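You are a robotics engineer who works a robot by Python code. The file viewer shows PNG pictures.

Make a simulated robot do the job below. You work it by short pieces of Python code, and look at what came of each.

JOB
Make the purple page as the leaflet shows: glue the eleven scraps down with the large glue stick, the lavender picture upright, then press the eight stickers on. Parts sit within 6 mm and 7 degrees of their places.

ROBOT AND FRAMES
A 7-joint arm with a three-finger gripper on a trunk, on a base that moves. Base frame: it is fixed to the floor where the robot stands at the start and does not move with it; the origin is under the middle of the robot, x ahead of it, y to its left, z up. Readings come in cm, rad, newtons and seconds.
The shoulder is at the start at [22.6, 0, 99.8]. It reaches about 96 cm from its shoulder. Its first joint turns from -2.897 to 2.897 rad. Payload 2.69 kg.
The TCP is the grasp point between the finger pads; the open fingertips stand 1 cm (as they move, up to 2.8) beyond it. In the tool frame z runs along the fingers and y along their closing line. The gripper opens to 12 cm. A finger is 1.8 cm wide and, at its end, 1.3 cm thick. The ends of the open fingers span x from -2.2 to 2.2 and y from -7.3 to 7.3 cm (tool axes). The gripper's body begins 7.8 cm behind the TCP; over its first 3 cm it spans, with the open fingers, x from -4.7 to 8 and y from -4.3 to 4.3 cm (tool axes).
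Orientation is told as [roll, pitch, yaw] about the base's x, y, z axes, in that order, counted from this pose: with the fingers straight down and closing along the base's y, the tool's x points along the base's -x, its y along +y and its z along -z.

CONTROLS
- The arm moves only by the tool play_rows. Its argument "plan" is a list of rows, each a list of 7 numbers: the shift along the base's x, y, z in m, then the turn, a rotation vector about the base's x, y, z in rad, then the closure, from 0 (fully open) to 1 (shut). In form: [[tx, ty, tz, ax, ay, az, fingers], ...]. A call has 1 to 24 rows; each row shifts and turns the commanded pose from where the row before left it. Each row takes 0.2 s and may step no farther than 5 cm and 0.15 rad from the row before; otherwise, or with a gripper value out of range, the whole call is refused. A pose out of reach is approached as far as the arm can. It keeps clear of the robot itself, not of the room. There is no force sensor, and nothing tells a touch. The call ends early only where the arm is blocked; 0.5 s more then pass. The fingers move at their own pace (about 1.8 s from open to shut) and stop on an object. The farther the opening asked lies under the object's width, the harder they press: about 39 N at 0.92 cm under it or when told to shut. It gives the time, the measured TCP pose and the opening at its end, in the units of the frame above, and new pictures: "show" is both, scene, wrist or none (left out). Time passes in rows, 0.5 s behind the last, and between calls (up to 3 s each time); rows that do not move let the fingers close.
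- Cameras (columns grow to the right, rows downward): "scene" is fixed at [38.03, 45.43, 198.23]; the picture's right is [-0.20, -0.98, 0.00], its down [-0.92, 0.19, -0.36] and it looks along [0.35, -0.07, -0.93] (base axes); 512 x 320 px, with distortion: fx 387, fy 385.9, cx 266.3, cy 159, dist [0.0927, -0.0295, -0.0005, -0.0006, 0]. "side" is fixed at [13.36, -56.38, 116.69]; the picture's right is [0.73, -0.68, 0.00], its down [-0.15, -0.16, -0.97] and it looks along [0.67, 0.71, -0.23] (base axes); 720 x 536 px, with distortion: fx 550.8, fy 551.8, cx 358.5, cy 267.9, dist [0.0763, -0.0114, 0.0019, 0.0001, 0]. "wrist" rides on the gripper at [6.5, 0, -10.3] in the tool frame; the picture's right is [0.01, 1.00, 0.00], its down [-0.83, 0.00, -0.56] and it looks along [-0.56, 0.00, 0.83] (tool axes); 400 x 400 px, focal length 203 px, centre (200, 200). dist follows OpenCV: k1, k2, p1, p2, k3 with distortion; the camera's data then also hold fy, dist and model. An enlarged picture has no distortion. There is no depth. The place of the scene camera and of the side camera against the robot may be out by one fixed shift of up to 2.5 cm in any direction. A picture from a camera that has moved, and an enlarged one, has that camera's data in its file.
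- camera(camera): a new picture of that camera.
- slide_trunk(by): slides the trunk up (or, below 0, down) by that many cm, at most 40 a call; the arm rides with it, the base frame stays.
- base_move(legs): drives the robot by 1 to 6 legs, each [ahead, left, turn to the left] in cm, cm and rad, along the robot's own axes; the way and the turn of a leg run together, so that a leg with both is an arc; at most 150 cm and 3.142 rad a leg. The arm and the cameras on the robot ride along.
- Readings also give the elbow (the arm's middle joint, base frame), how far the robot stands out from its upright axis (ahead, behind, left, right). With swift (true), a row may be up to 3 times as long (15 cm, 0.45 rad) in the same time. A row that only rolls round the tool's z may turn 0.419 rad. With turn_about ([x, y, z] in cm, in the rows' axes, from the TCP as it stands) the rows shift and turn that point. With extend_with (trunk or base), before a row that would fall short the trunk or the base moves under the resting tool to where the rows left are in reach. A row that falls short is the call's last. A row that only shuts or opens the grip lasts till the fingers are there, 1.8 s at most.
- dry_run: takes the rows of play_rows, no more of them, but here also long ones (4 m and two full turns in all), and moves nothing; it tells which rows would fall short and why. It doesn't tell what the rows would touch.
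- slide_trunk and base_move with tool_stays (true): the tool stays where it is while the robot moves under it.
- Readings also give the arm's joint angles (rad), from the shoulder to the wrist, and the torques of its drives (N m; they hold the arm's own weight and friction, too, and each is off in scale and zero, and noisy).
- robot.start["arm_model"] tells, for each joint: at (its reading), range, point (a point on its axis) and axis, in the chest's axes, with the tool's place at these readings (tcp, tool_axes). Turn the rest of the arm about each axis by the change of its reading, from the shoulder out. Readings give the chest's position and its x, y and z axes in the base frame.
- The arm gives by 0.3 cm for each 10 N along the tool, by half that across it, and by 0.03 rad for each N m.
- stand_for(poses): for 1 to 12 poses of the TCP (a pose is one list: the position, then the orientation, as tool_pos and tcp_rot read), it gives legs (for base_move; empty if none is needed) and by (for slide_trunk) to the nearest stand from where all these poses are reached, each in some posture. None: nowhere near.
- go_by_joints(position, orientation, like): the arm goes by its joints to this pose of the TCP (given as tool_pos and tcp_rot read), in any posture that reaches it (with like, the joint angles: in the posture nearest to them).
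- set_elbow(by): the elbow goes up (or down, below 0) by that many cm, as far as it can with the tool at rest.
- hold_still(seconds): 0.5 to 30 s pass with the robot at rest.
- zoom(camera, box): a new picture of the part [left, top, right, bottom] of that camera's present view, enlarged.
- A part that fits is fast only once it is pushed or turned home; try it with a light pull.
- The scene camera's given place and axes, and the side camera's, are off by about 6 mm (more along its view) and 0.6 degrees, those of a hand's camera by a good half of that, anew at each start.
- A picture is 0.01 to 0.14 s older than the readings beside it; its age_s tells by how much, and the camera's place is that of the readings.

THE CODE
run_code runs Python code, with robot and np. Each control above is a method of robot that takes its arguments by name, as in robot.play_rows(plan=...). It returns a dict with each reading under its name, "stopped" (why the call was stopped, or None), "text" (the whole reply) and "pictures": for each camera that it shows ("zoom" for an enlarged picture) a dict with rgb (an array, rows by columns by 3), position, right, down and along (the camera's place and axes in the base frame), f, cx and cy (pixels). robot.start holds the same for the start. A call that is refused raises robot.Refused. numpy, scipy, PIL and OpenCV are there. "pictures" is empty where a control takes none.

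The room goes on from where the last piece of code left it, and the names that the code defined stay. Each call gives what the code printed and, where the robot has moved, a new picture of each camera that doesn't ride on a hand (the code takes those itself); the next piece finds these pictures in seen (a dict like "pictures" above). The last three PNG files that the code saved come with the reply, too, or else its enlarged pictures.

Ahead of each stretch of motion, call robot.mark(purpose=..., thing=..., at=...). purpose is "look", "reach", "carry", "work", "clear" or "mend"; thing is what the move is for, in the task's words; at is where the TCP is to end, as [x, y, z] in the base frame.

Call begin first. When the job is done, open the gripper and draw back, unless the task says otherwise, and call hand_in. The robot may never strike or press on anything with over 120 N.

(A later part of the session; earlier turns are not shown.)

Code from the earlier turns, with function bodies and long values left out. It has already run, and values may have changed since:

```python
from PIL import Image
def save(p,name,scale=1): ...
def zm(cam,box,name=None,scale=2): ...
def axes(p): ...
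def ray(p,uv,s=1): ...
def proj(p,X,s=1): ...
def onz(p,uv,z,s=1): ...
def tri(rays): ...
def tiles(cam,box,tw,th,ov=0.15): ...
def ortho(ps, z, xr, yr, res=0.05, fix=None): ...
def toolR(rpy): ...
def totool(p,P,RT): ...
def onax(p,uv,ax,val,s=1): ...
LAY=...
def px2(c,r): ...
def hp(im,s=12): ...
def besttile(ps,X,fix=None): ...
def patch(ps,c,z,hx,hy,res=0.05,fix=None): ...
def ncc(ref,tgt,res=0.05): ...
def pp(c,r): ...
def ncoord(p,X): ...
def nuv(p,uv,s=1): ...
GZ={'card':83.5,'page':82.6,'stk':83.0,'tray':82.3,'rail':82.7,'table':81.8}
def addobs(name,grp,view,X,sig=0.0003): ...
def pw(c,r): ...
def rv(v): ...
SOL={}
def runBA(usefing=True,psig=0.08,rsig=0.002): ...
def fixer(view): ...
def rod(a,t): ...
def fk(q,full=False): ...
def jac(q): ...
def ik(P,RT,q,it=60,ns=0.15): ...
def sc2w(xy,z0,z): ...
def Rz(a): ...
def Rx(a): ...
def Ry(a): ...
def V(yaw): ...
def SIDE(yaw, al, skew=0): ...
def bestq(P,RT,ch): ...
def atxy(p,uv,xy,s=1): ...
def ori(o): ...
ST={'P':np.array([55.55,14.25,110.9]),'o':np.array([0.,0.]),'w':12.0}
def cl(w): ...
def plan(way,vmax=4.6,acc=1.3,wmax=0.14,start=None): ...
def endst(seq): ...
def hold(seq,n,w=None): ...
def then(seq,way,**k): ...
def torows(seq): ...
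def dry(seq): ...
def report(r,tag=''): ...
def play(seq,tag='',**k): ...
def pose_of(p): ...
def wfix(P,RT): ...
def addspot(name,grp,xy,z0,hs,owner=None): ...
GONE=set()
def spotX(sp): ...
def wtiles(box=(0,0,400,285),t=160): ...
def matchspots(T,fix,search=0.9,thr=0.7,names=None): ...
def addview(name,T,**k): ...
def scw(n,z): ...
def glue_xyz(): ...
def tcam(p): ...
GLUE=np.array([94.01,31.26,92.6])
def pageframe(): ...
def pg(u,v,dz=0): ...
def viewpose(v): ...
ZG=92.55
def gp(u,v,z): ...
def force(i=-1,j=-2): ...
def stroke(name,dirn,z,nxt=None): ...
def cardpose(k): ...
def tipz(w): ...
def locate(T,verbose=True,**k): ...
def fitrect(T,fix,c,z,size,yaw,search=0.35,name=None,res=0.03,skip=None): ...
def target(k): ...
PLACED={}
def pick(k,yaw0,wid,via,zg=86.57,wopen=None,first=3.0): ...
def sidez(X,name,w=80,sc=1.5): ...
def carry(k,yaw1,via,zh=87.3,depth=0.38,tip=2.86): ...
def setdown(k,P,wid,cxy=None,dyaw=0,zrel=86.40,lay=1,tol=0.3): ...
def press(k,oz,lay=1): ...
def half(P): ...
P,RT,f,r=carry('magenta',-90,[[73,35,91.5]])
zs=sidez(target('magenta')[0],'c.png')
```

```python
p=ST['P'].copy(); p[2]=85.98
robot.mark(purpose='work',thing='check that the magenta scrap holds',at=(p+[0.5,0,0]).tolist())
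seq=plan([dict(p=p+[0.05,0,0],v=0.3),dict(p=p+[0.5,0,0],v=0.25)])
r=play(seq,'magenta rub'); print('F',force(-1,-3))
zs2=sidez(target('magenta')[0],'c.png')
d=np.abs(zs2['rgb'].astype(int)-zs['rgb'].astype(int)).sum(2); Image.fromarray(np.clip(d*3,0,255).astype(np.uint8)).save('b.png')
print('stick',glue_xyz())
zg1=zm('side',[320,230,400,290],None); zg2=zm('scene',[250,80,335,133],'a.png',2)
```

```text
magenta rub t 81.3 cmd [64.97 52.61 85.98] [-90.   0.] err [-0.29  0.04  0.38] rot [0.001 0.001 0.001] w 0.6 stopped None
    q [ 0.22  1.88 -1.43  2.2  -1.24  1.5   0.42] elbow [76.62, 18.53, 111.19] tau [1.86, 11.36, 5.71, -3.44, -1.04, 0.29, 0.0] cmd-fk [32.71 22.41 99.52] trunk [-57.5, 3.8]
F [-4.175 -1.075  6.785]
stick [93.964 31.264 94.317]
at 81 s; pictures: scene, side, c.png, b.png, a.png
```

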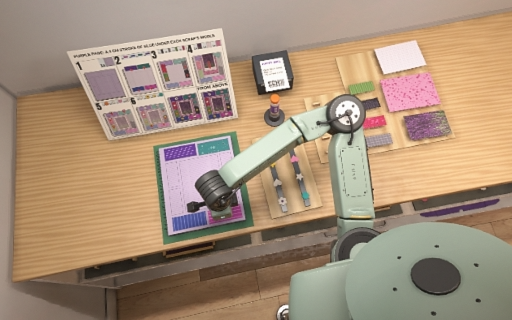

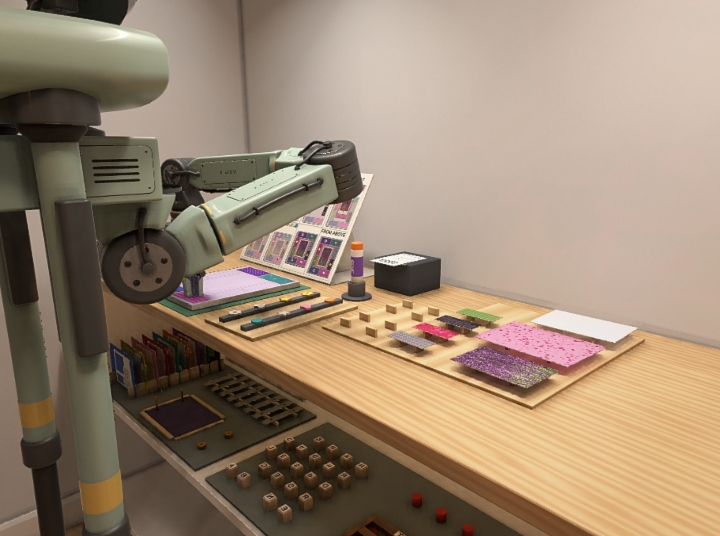

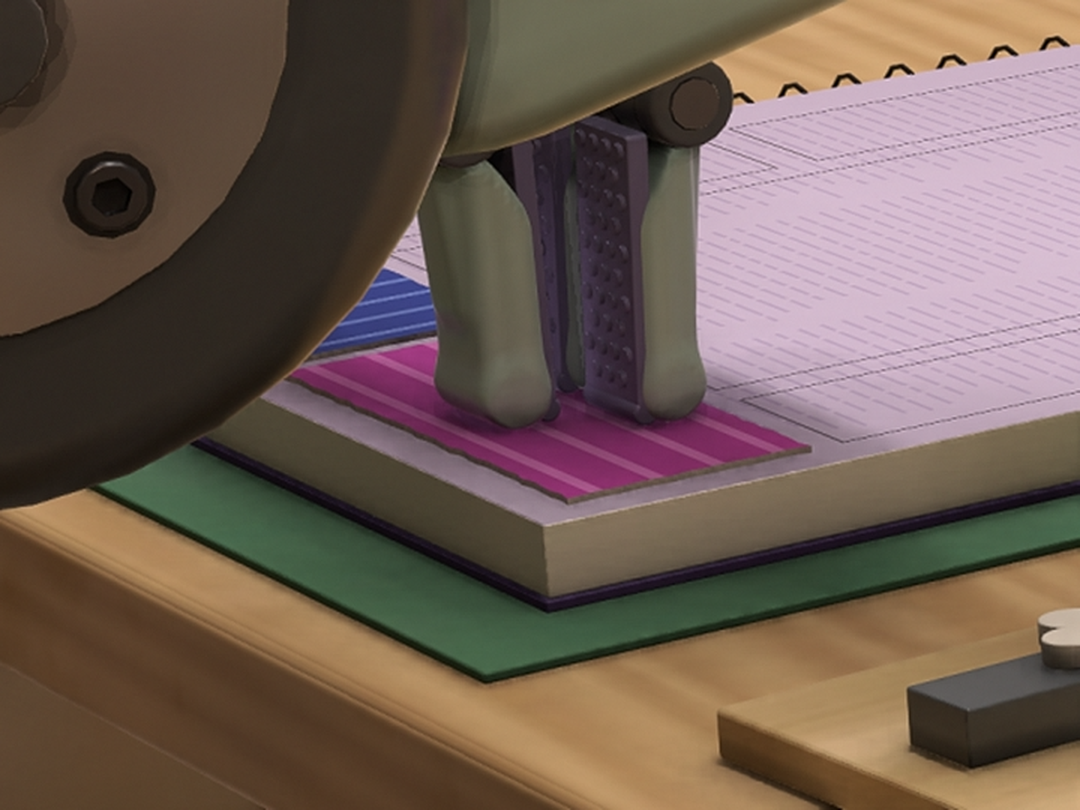

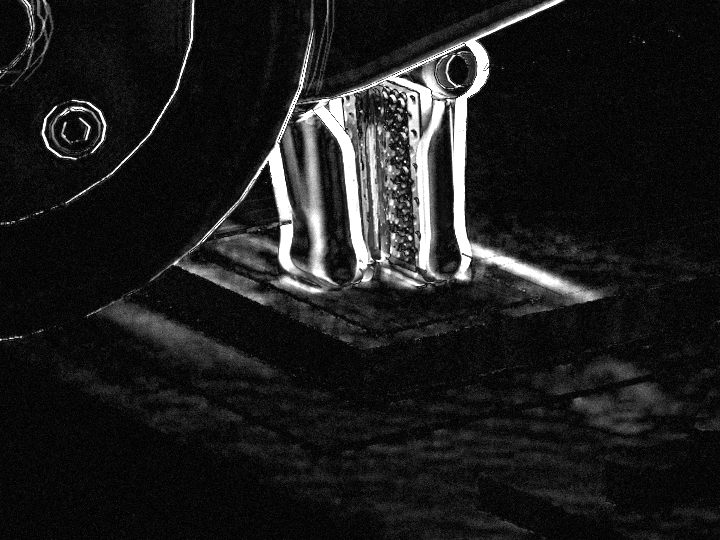

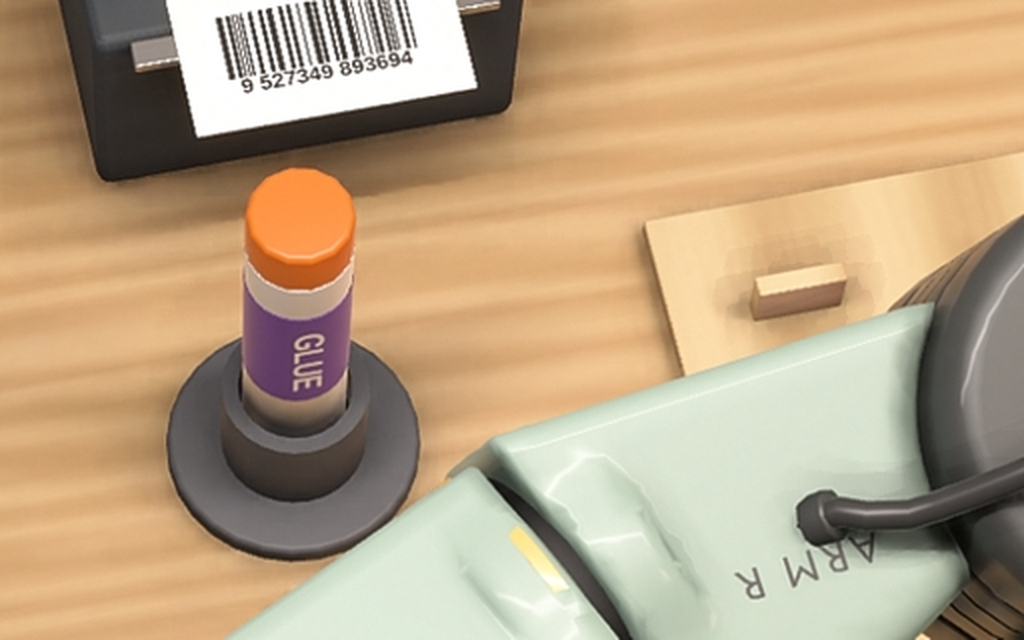

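```python
fs=fixer('scene')
print('stick top now',onz(fs(zg2),(300.5,213),94.32,2),'label edge',onz(fs(zg2),(197,136),89.2,2),onz(fs(zg2),(478,88),89.2,2))
def getglue(yaw,via=()):
    seq=plan([dict(p=ST['P']+[0,0,6],r=5,o=ST['o'])]+[dict(p=v,r=8) for v in via]+[dict(p=GLUE+[0,0,9],r=3.5,o=(yaw,0),w0=4.8),dict(p=GLUE,v=2.5)])
    # fingertips must be over the stick's top while they come across it
    print('lowest tip near stick',min([p[2]-2.9 for p,o,w in seq if 0.5<np.linalg.norm(p[:2]-GLUE[:2])<7]))
    assert min([p[2]-2.9 for p,o,w in seq if 0.5<np.linalg.norm(p[:2]-GLUE[:2])<7])>95
    seq=hold(seq,1); seq=hold(seq,1,1.8); dry(seq)
    robot.mark(purpose='reach',thing='large glue stick',at=GLUE.tolist())
    r=play(seq,'glue grip'); assert 2.6<r['gripper_width']<2.9
def toglue(name,dirn,z):
    u,v=LAY[name][:2]; a=gp(*(np.array([u,v])-2.2*np.array(dirn)),z)
    seq=plan([dict(p=GLUE+[0,0,5.6],r=2,v=2.2),dict(p=a+[0,0,4.2],r=2.5),dict(p=a+[0,0,0.9],v=2)]); dry(seq)
    robot.mark(purpose='carry',thing='large glue stick',at=(a+[0,0,.9]).tolist())
    return play(seq,'glue over page')
getglue(-90,[[86,38,101]])
r=toglue('grey',(0,1),ZG)
T=wtiles(); P,RT=locate(T)
zs=sidez(ST['P']-[0,0,7],'c.png')
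w=robot.camera(camera='wrist')['pictures']['wrist']; save(w,'a.png',2)
```

```text
stick top now [94.142 31.232 94.32 ] label edge [99.78  32.765 89.2  ] [99.705 25.146 89.2  ]
lowest tip near stick 98.29984688542932
18 rows; max step 4.33 0.0
every row is in reach
glue grip t 85.9 cmd [94.01 31.26 92.6 ] [-90.   0.] err [ 0.08 -0.11  0.2 ] rot [0.001 0.001 0.004] w 2.75 stopped None
    q [ 0.66  1.79 -1.36  1.62 -1.34  1.77 -0.58] elbow [72.09, 3.38, 108.82] tau [1.09, 17.31, 9.23, -1.42, 0.06, -0.05, 0.08] cmd-fk [32.43 22.45 99.68] trunk [-57.5, 3.8]
11 rows; max step 4.48 0.0
every row is in reach
glue over page t 88.5 cmd [82.34 49.44 93.45] [-90.   0.] err [0.03 0.01 0.13] rot [0.001 0.001 0.004] w 2.75 stopped None
    q [ 0.34  1.89 -1.38  1.77 -1.22  1.69 -0.1 ] elbow [75.57, 14.44, 111.73] tau [1.04, 15.61, 9.08, -2.59, -0.02, -0.02, 0.14] cmd-fk [32.51 22.42 99.67] trunk [-57.5, 3.8]
locate 5 ['p3', 'q3', 'q7', 'q9', 's_wflower'] true-cmd [-0.09 -0.03  0.12] sd [0.03 0.03 0.05] rot deg [ 0.07 -0.01  0.27] res 0.6
at 88 s; pictures: scene, side, c.png, a.png
```

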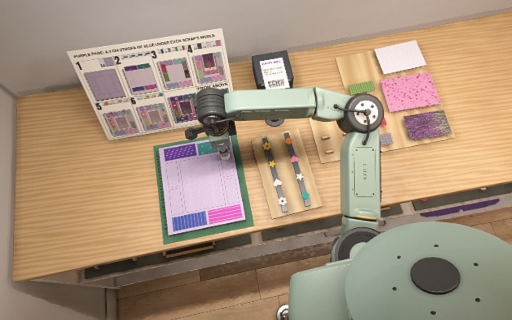

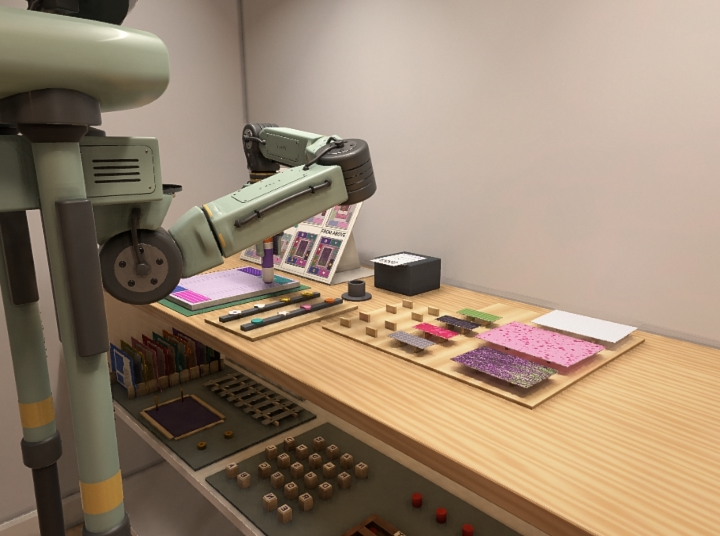

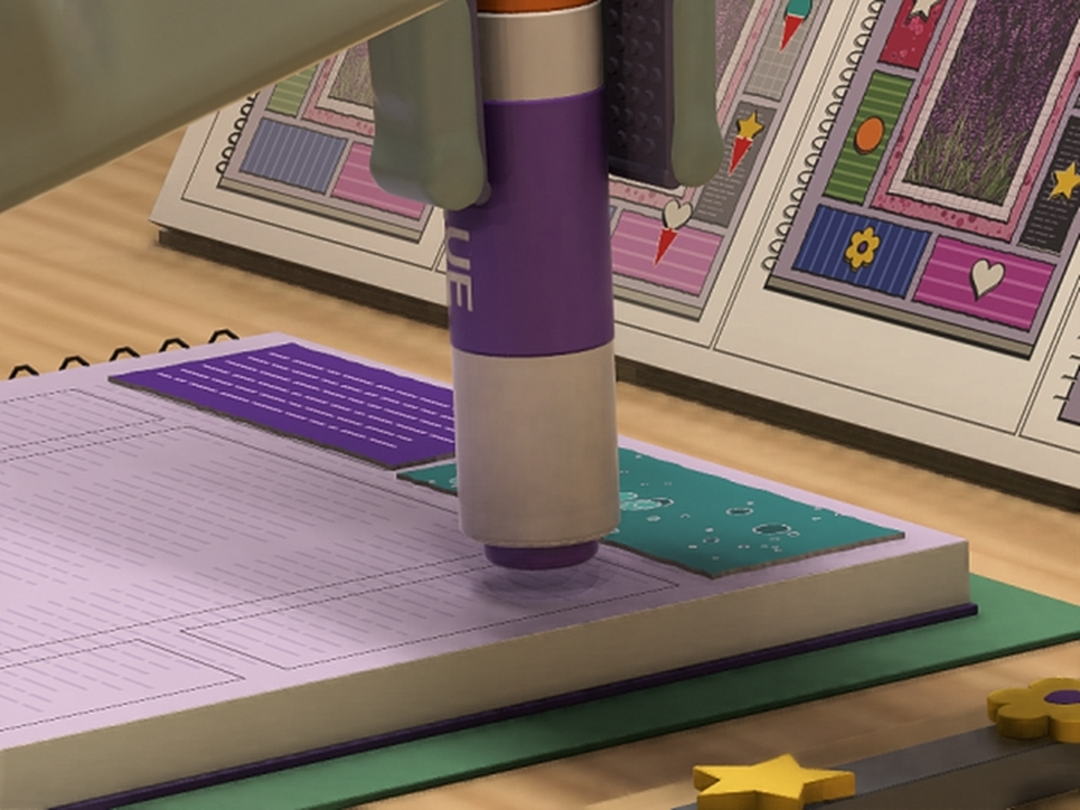

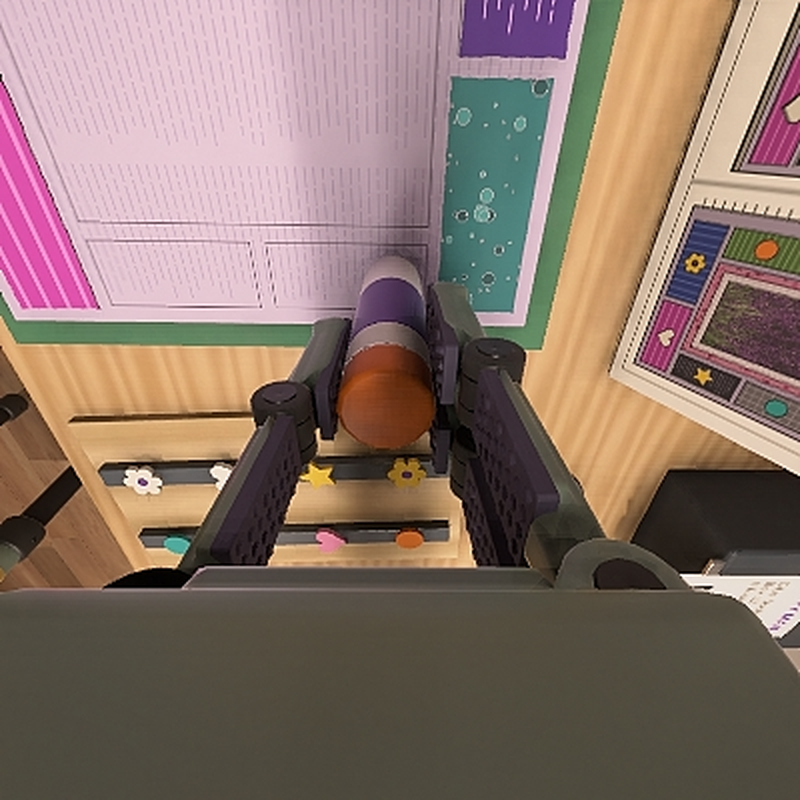

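```python
def tipgap(z,uv,P,zs_=None):
    d=P[:2]-SOL['C']['side'][:2]; d/=np.linalg.norm(d); t=atxy(fixer('side')(z),uv,P[:2]-d*0.95,1.5); return t,t[2]-GZ['page']
t,gp_=tipgap(zs,(543,571),P); print(t,gp_,'contact at',ST['P'][2]-gp_)
assert abs(ST['P'][2]-gp_-92.76)<0.15
r=play(stroke('grey',(0,1),ZG,('black',(0,1))),'stroke grey')
r=play(stroke('black',(0,1),ZG,('green',(0,-1))),'stroke black')
r=play(stroke('green',(0,-1),ZG,('red',(0,-1))),'stroke green')
r=play(stroke('red',(0,-1),ZG),'stroke red')
def backglue():
    hov=GLUE+[0,0,3.4]
    seq=plan([dict(p=ST['P']+[0,0,5.2],r=4),dict(p=GLUE+[0,0,5.6],r=2),dict(p=hov,v=1.5)])
    robot.mark(purpose='carry',thing='large glue stick back to its holder',at=GLUE.tolist())
    r=play(seq,'over holder')
    zm('side',[320,245,400,304],'a.png',1.5); zm('wrist',[140,70,260,190],'b.png',2)
def pageview(name='c.png',dz=0.12):
    TP=tiles('scene',[150,128,260,245],85,53)
    Image.fromarray(ortho(TP,GZ['page']+dz,(59,93),(43,73),0.04,fixer('scene'))).save(name); return TP
backglue(); TP2=pageview()
for k in PLACED or []: 
    X,yw,sz=target(k); f=fitrect(TP2,fixer('scene'),X[:2],GZ['page']+0.12,sz,yw); print(k,(f[0]-X[:2]).round(2),round(f[1]-yw,1))
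```

```text
[81.734 48.607 83.801] 0.5039142401892178 contact at 92.94608575981079
Traceback (most recent call last):
  File "code43", line 5, in <module>
    assert abs(ST['P'][2]-gp_-92.76)<0.15
           ^^^^^^^^^^^^^^^^^^^^^^^^^^^^^^
AssertionError
at 88 s; pictures: none, as the robot has not moved
```

```python
ZG2=92.66
r=play(stroke('grey',(0,1),ZG2,('black',(0,1))),'stroke grey')
r=play(stroke('black',(0,1),ZG2,('green',(0,-1))),'stroke black')
r=play(stroke('green',(0,-1),ZG2,('red',(0,-1))),'stroke green')
r=play(stroke('red',(0,-1),ZG2),'stroke red')
def backglue():
    hov=GLUE+[0,0,3.4]
    seq=plan([dict(p=ST['P']+[0,0,5.2],r=4),dict(p=GLUE+[0,0,5.6],r=2),dict(p=hov,v=1.5)])
    robot.mark(purpose='carry',thing='large glue stick back to its holder',at=GLUE.tolist())
    r=play(seq,'over holder')
    zm('side',[320,245,400,304],'a.png',1.5); zm('wrist',[140,70,260,190],'b.png',2)
def pageview(name='c.png',dz=0.12):
    TP=tiles('scene',[150,128,260,245],85,53)
    Image.fromarray(ortho(TP,GZ['page']+dz,(59,93),(43,73),0.04,fixer('scene'))).save(name); return TP
backglue(); TP2=pageview()
for k in ['teal']+list(PLACED): 
    X,yw,sz=target(k); f=fitrect(TP2,fixer('scene'),X[:2],GZ['page']+0.12,sz,yw); print(k,(f[0]-X[:2]).round(2),round(f[1]-yw,1))
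```

```text
stroke grey t 91.6 cmd [73.54 49.44 93.56] [-90.   0.] err [-0.14  0.19  0.22] rot [-0.001  0.001  0.004] w 2.75 stopped None
    q [ 0.37  1.92 -1.31  2.   -1.14  1.65  0.13] elbow [74.85, 13.71, 113.34] tau [1.01, 12.75, 8.05, -3.38, 0.01, -0.03, 0.09] cmd-fk [32.57 22.42 99.61] trunk [-57.5, 3.8]
stroke black t 95.6 cmd [69.13 66.43 93.56] [-90.   0.] err [-0.2   0.31  0.04] rot [0.001 0.001 0.004] w 2.75 stopped None
    q [-0.16  1.93 -1.45  1.64 -1.21  1.66  0.26] elbow [75.11, 30.95, 112.81] tau [1.42, 16.4, 8.72, -2.61, -0.03, 0.03, 0.05] cmd-fk [32.69 22.23 99.6 ] trunk [-57.5, 3.8]
stroke green t 98.9 cmd [77.93 66.44 93.56] [-90.   0.] err [-0.04  0.09  0.13] rot [0.001 0.001 0.004] w 2.75 stopped None
    q [-0.15  1.9  -1.49  1.42 -1.25  1.7   0.02] elbow [75.7, 30.79, 111.93] tau [1.95, 18.65, 8.95, -2.62, 0.09, -0.07, 0.05] cmd-fk [32.61 22.33 99.49] trunk [-57.5, 3.8]
stroke red t 101.2 cmd [82.53 66.44 92.66] [-90.   0.] err [-0.11  0.08  0.47] rot [0.001 0.005 0.007] w 2.75 stopped None
    q [-0.16  1.88 -1.52  1.28 -1.28  1.71 -0.1 ] elbow [75.62, 31.63, 110.63] tau [1.67, 17.3, 6.27, -1.94, -0.46, -0.12, 0.07] cmd-fk [32.57 22.42 99.23] trunk [-57.5, 3.8]
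over holder t 104.2 cmd [94.01 31.26 96.  ] [-90.   0.] err [0.06 0.07 0.16] rot [0.    0.    0.006] w 2.75 stopped None
    q [ 0.65  1.84 -1.32  1.57 -1.3   1.81 -0.59] elbow [72.07, 4.31, 110.18] tau [1.21, 18.07, 9.56, -2.11, 0.04, 0.06, 0.07] cmd-fk [32.43 22.31 99.64] trunk [-57.5, 3.8]
teal [-0.15  0.03] -0.1
purple [ 0.09 -0.  ] 0.4
blue [ 0.04 -0.06] 0.0
magenta [-0.02 -0.04] 0.3
at 104 s; pictures: scene, side, a.png, b.png, c.png
```

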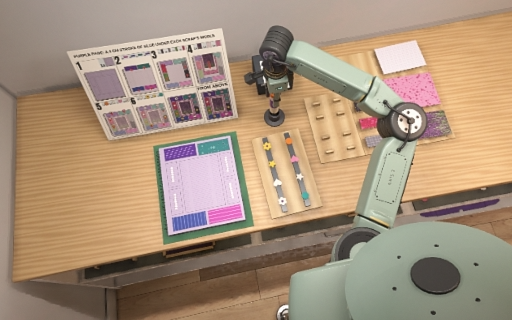

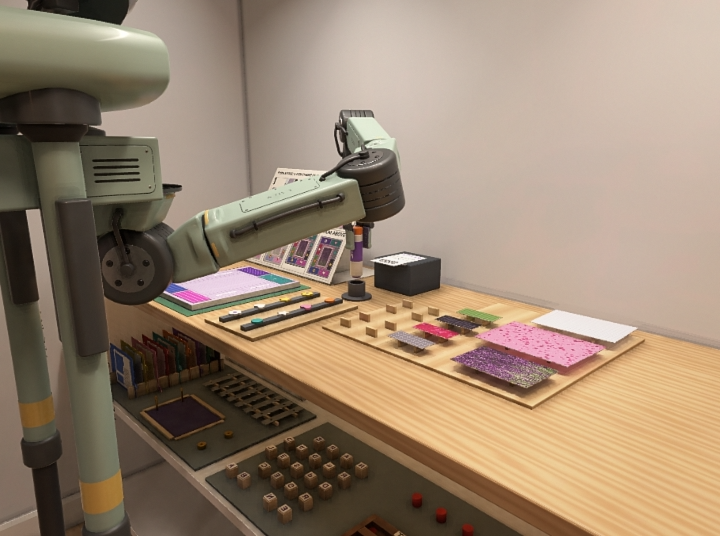

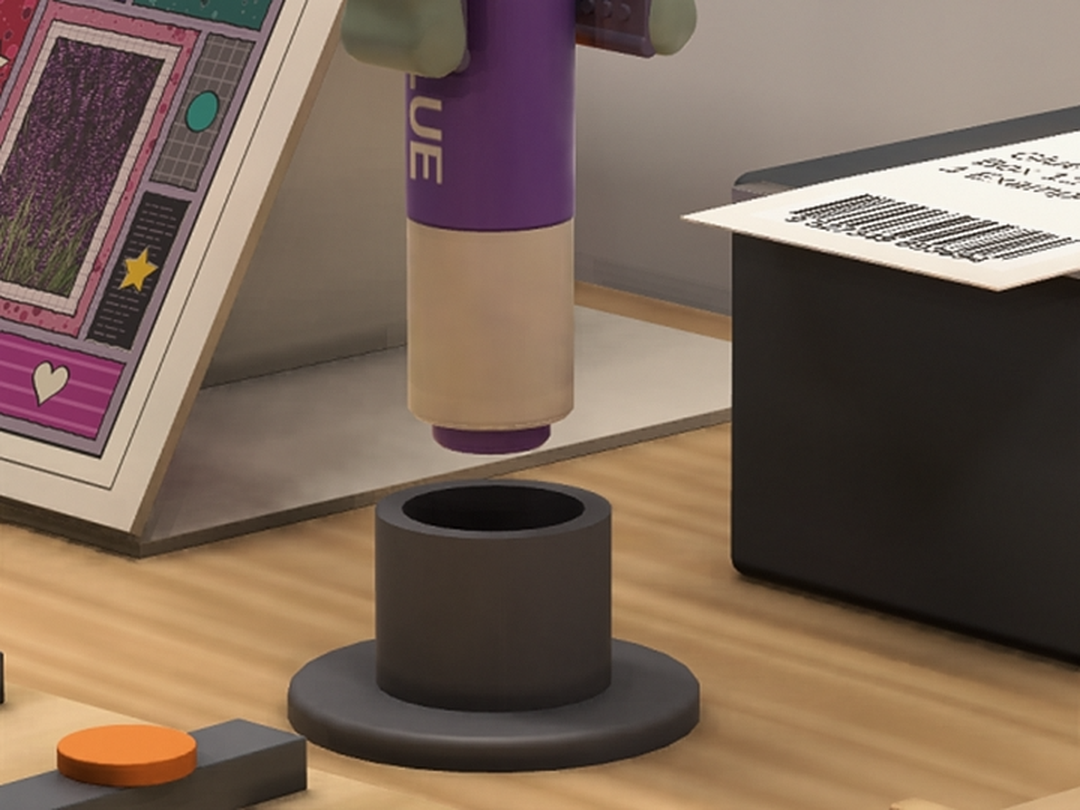

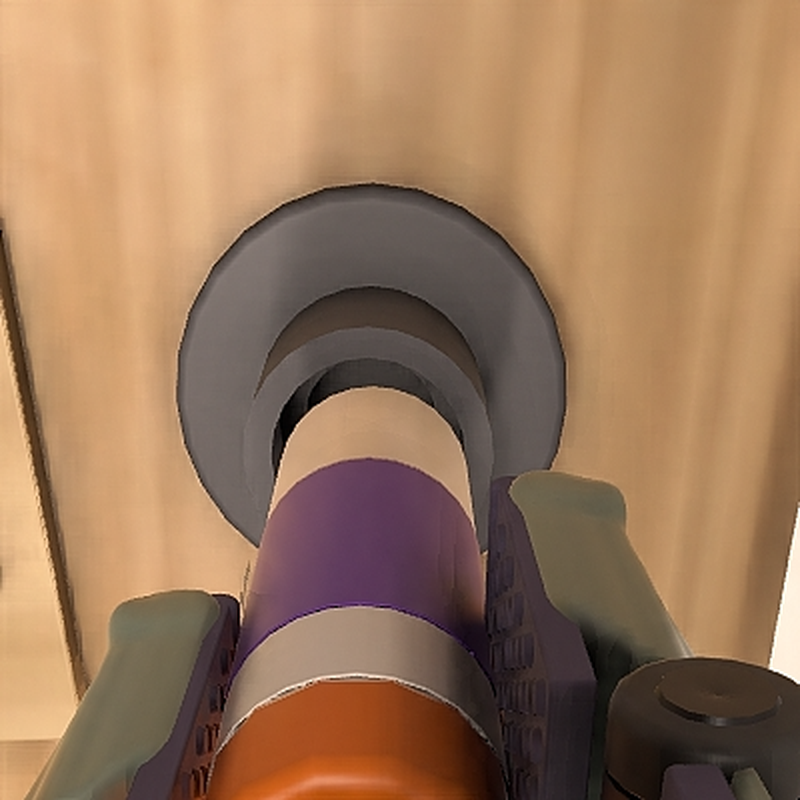

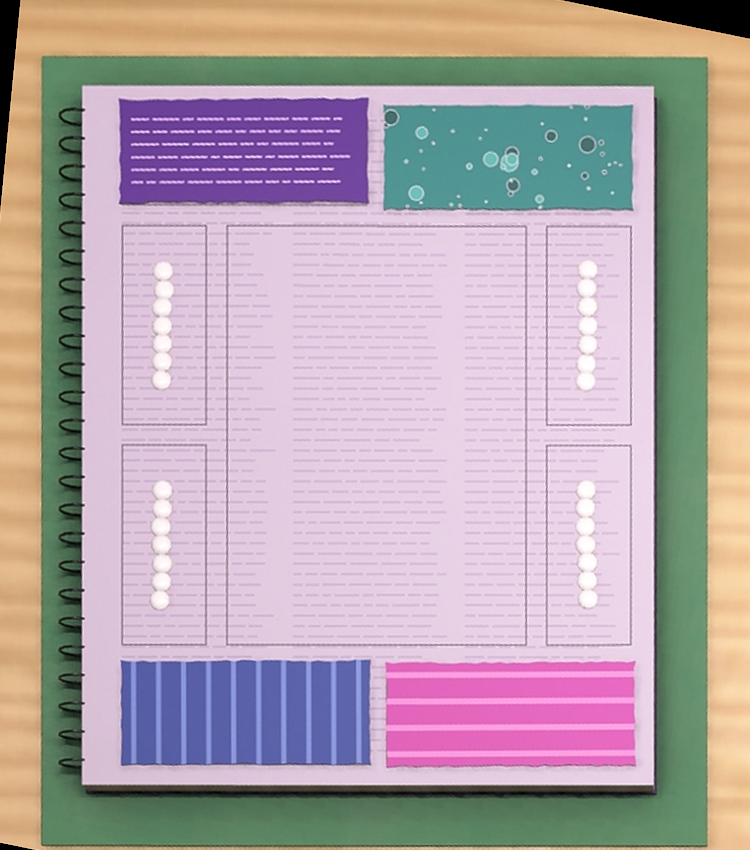

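```python
def putglue(d=(0,0,0),w=4.8):
    robot.mark(purpose='carry',thing='large glue stick into its holder',at=GLUE.tolist())
    seq=plan([dict(p=ST['P']+[d[0],d[1],-0.8],v=1.0),dict(p=GLUE+d+[0,0,0.05],v=1.2)]); seq=hold(seq,1); seq=hold(seq,1,w)
    return play(seq,'glue in')
def pick_from_glue(k,yaw0,wid,zg=86.55,wopen=None):
    X,yw=cardpose(k); g=np.array([X[0],X[1]-0.03,zg]); wopen=wopen or wid+1.2
    way=[dict(p=GLUE+[0,0,7.8],r=2.7,o=ST['o']),dict(p=g+[0,0,6],r=4,o=(yw+yaw0,0),w0=wopen),dict(p=g+[0,0,1.2],v=2),dict(p=g,v=1.0)]
    seq=plan(way); seq=hold(seq,1); seq=hold(seq,1,wid-0.5); dry(seq)
    m=min([p[2]-2.9 for p,o,w in seq if 0.3<np.linalg.norm(p[:2]-GLUE[:2])<7.5]); print('tip over stick',m); assert m>94.8
    robot.mark(purpose='reach',thing=k+' scrap',at=g.tolist())
    r=play(seq,k+' grip'); GONE.add(k)
    assert abs(r['gripper_width']-wid)<0.2,'width'
putglue((0,-0.07,0))
pick_from_glue('grey',-90,3.6)
sidez(cardpose('grey')[0],'a.png')
P,RT,f,r=carry('grey',-180,[[78,27,91.5]])
zs=sidez(target('grey')[0],'c.png')
```

```text
glue in t 105.8 cmd [94.01 31.19 92.65] [-90.   0.] err [0.11 0.15 0.32] rot [-0.002 -0.     0.006] w 4.84 stopped None
    q [ 0.67  1.84 -1.4   1.61 -1.29  1.72 -0.59] elbow [71.62, 3.76, 109.98] tau [1.13, 17.07, 8.91, -2.0, -0.02, 0.07, 0.05] cmd-fk [32.4  22.41 99.59] trunk [-57.5, 3.8]
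18 rows; max step 4.33 0.003
every row is in reach
tip over stick 95.82584774371463
grey grip t 110.0 cmd [78.12  0.76 86.55] [-91.5   0. ] err [-0.02  0.13  0.16] rot [-0.    -0.002  0.007] w 3.61 stopped None
    q [ 1.6   1.72 -1.38  2.07 -1.35  1.67 -1.05] elbow [45.23, -13.07, 105.78] tau [1.03, 13.9, 8.69, -1.71, 0.05, 0.08, 0.1] cmd-fk [32.46 22.41 99.75] trunk [-57.5, 3.8]
16 rows; max step 4.33 0.14
every row is in reach
clear of stick 15.5
grey over t 113.7 cmd [80.04 49.44 87.3 ] [-180.    0.] err [0.1  0.1  0.07] rot [0.003 0.004 0.004] w 3.61 stopped None
    q [ 0.37  1.9  -1.51  1.9  -1.24  1.52  1.53] elbow [75.31, 13.65, 111.59] tau [1.79, 14.74, 8.9, -2.48, -0.01, 0.13, 0.09] cmd-fk [32.35 22.43 99.59] trunk [-57.5, 3.8]
locate 4 ['p4', 'p9', 'q6', 'q8'] true-cmd [ 0.11 -0.08  0.18] sd [0.03 0.04 0.04] rot deg [ 0.05 -0.03  0.07] res 0.4
held at (array([80.159, 49.333]), np.float64(0.4149802304772831), array([-0.166, -0.023]), [21, 19, 14, 33]) target [80.037 49.439 83.297] tool [80.146 49.359 87.48 ]
at 114 s; pictures: scene, side, a.png, b.png, c.png
```

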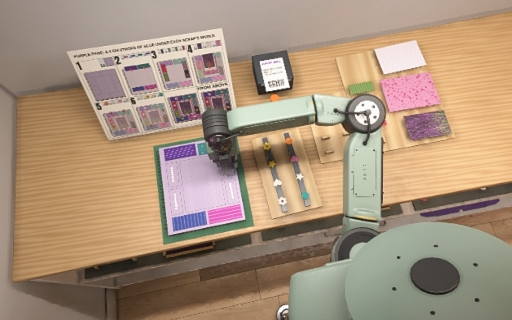

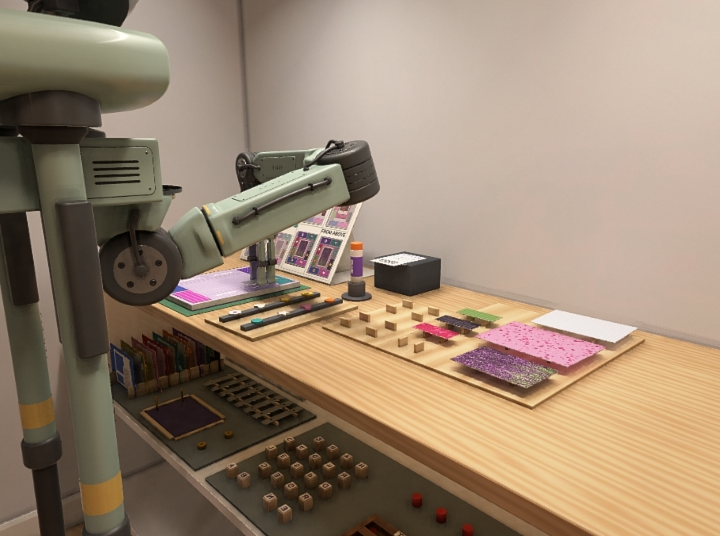

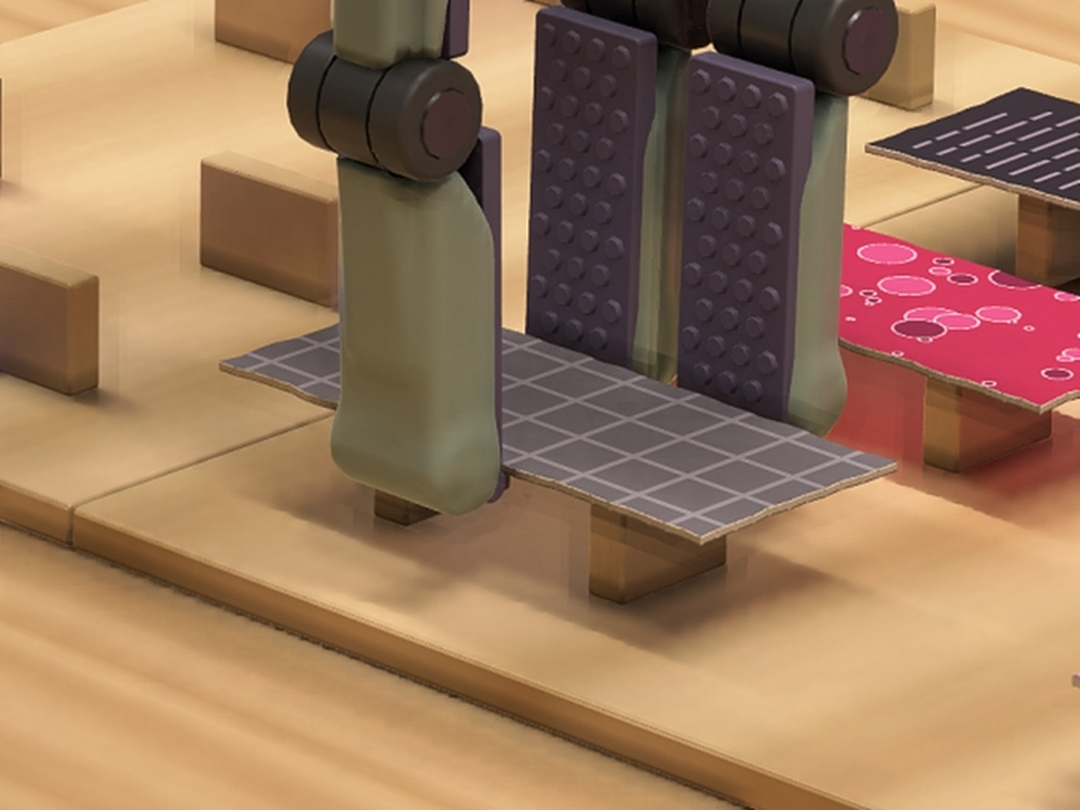

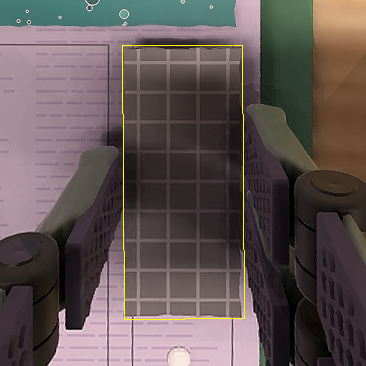

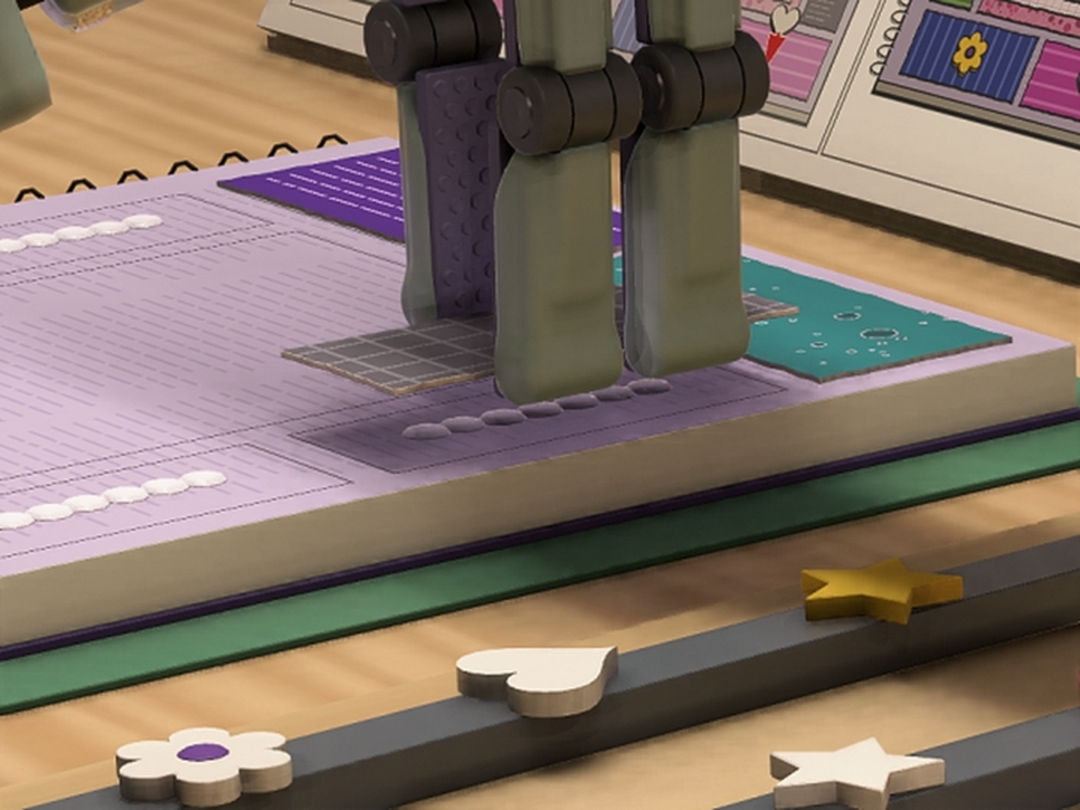

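```python
setdown('grey',half(P),3.6)
pick('black',-90,3.6,[[80,26,91.5]],zg=86.56)
sidez(cardpose('black')[0],'a.png')
P,RT,f,r=carry('black',-180,[[77,26,91.5]])
assert np.linalg.norm(f[0]-P[:2])<0.25 and abs(f[1])<2 and abs(r['gripper_width']-3.6)<0.15
setdown('black',half(P),3.6)
zs=sidez(target('black')[0],'c.png')
```

```text
grey down t 116.3 cmd [79.98 49.48 86.95] [-180.    0.] err [-0.01 -0.01  0.14] rot [0.001 0.002 0.004] w 0.64 stopped None
    q [ 0.37  1.9  -1.51  1.9  -1.24  1.52  1.53] elbow [75.57, 13.76, 111.34] tau [1.21, 15.01, 8.72, -2.69, -0.01, 0.08, 0.12] cmd-fk [32.38 22.45 99.51] trunk [-57.5, 3.8]
locate 3 ['p4', 'q7', 'q8'] true-cmd [ 0.04 -0.1   0.16] sd [0.03 0.03 0.05] rot deg [0.04 0.04 0.11] res 0.4
lies at (array([80.022, 49.41 ]), np.float64(0.7560445356487752), array([-0.043, -0.032]), [6, 21, 16, 34]) off [-0.015 -0.03 ]
grey press t 117.8 cmd [79.98 49.48 85.65] [-180.    0.] err [ 0.13 -0.05  0.7 ] rot [0.002 0.    0.002] w 0.64 stopped None
    q [ 0.36  1.88 -1.52  1.91 -1.26  1.52  1.54] elbow [75.73, 13.59, 110.84] tau [0.95, 12.02, 5.05, -1.71, 0.04, -0.22, 0.07] cmd-fk [32.41 22.45 99.07] trunk [-57.5, 3.8]
F [ 0.076 -1.237 10.791]
20 rows; max step 4.23 0.136
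every row is in reach
clear of stick 13.6
black grip t 122.8 cmd [91.13  0.8  86.56] [-88.2   0. ] err [0.16 0.09 0.12] rot [-0.003  0.003  0.005] w 3.65 stopped None
    q [ 1.24  1.72 -1.44  1.63 -1.42  1.7  -1.2 ] elbow [57.32, -9.92, 105.46] tau [1.45, 17.99, 9.47, -0.84, 0.06, 0.07, 0.08] cmd-fk [32.4  22.42 99.51] trunk [-57.5, 3.8]
17 rows; max step 4.41 0.136
every row is in reach
clear of stick 16.9
black over t 126.6 cmd [71.24 49.44 87.3 ] [-180.    0.] err [-0.11  0.25  0.04] rot [-0.005 -0.     0.001] w 3.65 stopped None
    q [ 0.36  1.9  -1.43  2.13 -1.22  1.52  1.78] elbow [75.46, 13.85, 111.56] tau [1.56, 12.57, 8.28, -2.43, 0.01, 0.1, 0.02] cmd-fk [32.63 22.28 99.59] trunk [-57.5, 3.8]
locate 2 ['q8', 's_wflower'] true-cmd [-0.12  0.03  0.08] sd [0.02 0.05 0.03] rot deg [0.02 0.   0.01] res 0.1
held at (array([71.376, 49.482]), np.float64(-0.5607276712094706), array([ 0.036, -0.109]), [21, 20, 45, 49]) target [71.237 49.436 83.297] tool [71.114 49.469 87.381]
Traceback (most recent call last):
  File "code46", line 6, in <module>
    assert np.linalg.norm(f[0]-P[:2])<0.25 and abs(f[1])<2 and abs(r['gripper_width']-3.6)<0.15
           ^^^^^^^^^^^^^^^^^^^^^^^^^^^^^^^^^^^^^^^^^^^^^^^^^^^^^^^^^^^^^^^^^^^^^^^^^^^^^^^^^^^^
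AssertionError
at 127 s; pictures: scene, side, a.png, b.png
```

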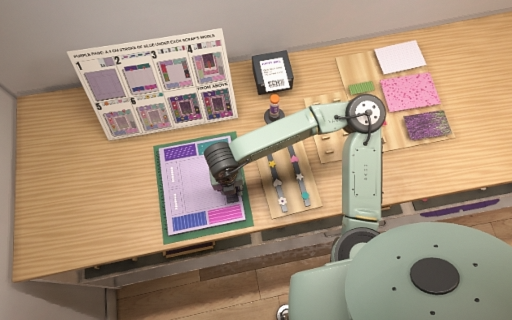

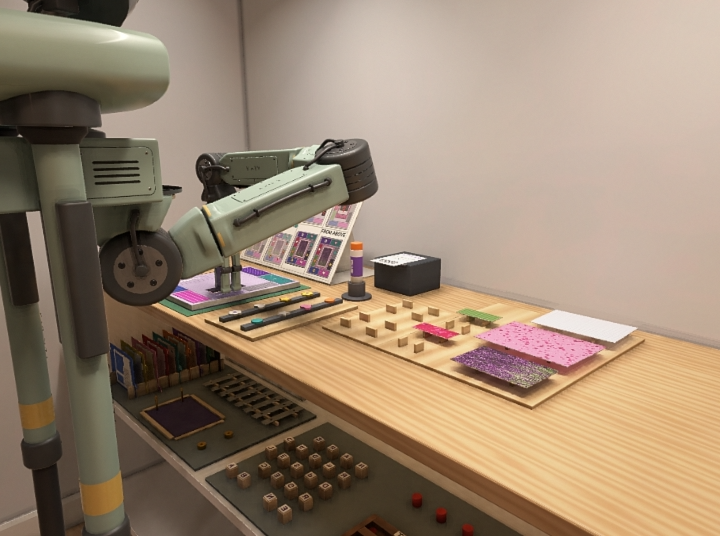

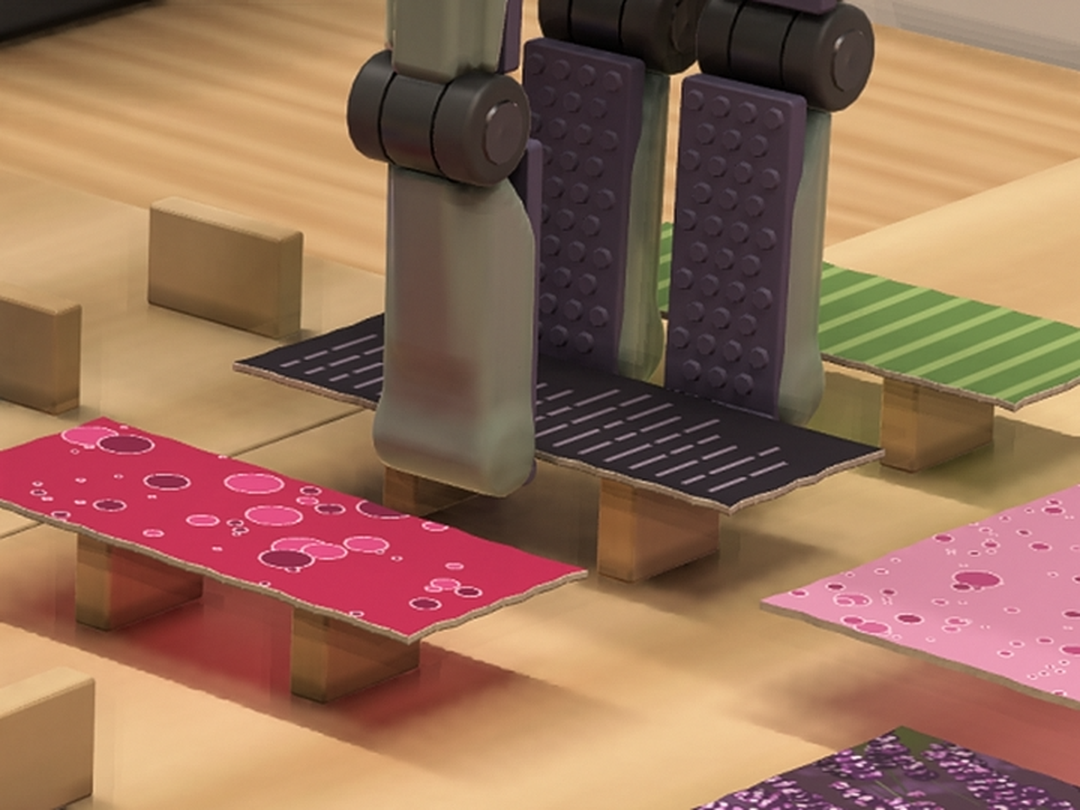

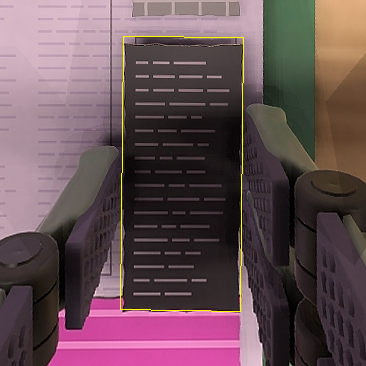

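```python
setdown('black',half(P),3.6,cxy=np.array([71.22,49.47]))
zs=sidez(target('black')[0],'c.png')
pick('green',-90,3.6,[[79,25,91.5]],zg=86.5)
sidez(cardpose('green')[0],'a.png')
P,RT,f,r=carry('green',-180,[[79,29,91.5]])
```

```text
black down t 129.4 cmd [71.25 49.4  87.02] [-180.    0.] err [-0.02  0.04  0.22] rot [-0.005 -0.     0.001] w 0.63 stopped None
    q [ 0.36  1.9  -1.44  2.13 -1.22  1.51  1.78] elbow [75.27, 13.43, 111.28] tau [1.15, 12.87, 8.68, -3.14, 0.09, 0.09, 0.06] cmd-fk [32.42 22.39 99.59] trunk [-57.5, 3.8]
locate 2 ['q9', 's_wflower'] true-cmd [ 0.05 -0.07  0.06] sd [0.03 0.03 0.05] rot deg [-0.   -0.01  0.05] res 0.2
lies at (array([71.243, 49.343]), np.float64(0.4242560907870482), array([-0.056, -0.047]), [9, 21, 18, 35]) off [ 0.006 -0.093]
black press t 130.9 cmd [71.25 49.4  85.72] [-180.    0.] err [-0.04 -0.01  0.64] rot [-0.     0.001  0.001] w 0.63 stopped None
    q [ 0.36  1.89 -1.45  2.14 -1.24  1.5   1.78] elbow [75.62, 13.7, 111.35] tau [1.45, 10.62, 4.52, -1.21, 0.31, 0.16, 0.06] cmd-fk [32.43 22.38 99.03] trunk [-57.5, 3.8]
F [ 0.843  0.555 12.332]
21 rows; max step 4.4 0.127
every row is in reach
clear of stick 15.1
green grip t 136.0 cmd [97.61  0.8  86.5 ] [-88.9   0. ] err [0.08 0.   0.  ] rot [-0.003 -0.     0.001] w 3.61 stopped None
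    q [ 1.07  1.72 -1.48  1.38 -1.45  1.69 -1.27] elbow [62.79, -7.11, 105.35] tau [1.14, 19.74, 9.01, -1.05, 0.03, 0.02, 0.04] cmd-fk [32.44 22.47 99.77] trunk [-57.5, 3.8]
21 rows; max step 4.49 0.101
every row is in reach
clear of stick 13.5
green over t 140.7 cmd [71.23 66.44 87.3 ] [-180.    0.] err [-0.08  0.24  0.17] rot [0.002 0.002 0.005] w 3.61 stopped None
    q [-0.14  1.88 -1.57  1.66 -1.26  1.54  1.79] elbow [75.86, 30.87, 111.09] tau [1.09, 16.54, 9.14, -2.54, 0.01, 0.16, 0.02] cmd-fk [32.45 22.34 99.74] trunk [-57.5, 3.8]
locate 0 [] true-cmd [-0.05  0.    0.05] sd [0.15 0.15 0.15] rot deg [0. 0. 0.] res None
held at (array([71.318, 66.428]), np.float64(0.3706365763915955), array([ 0.163, -0.044]), [19, 21, 30, 41]) target [71.23  66.436 83.297] tool [71.18  66.436 87.35 ]
at 141 s; pictures: scene, side, c.png, a.png, b.png
```

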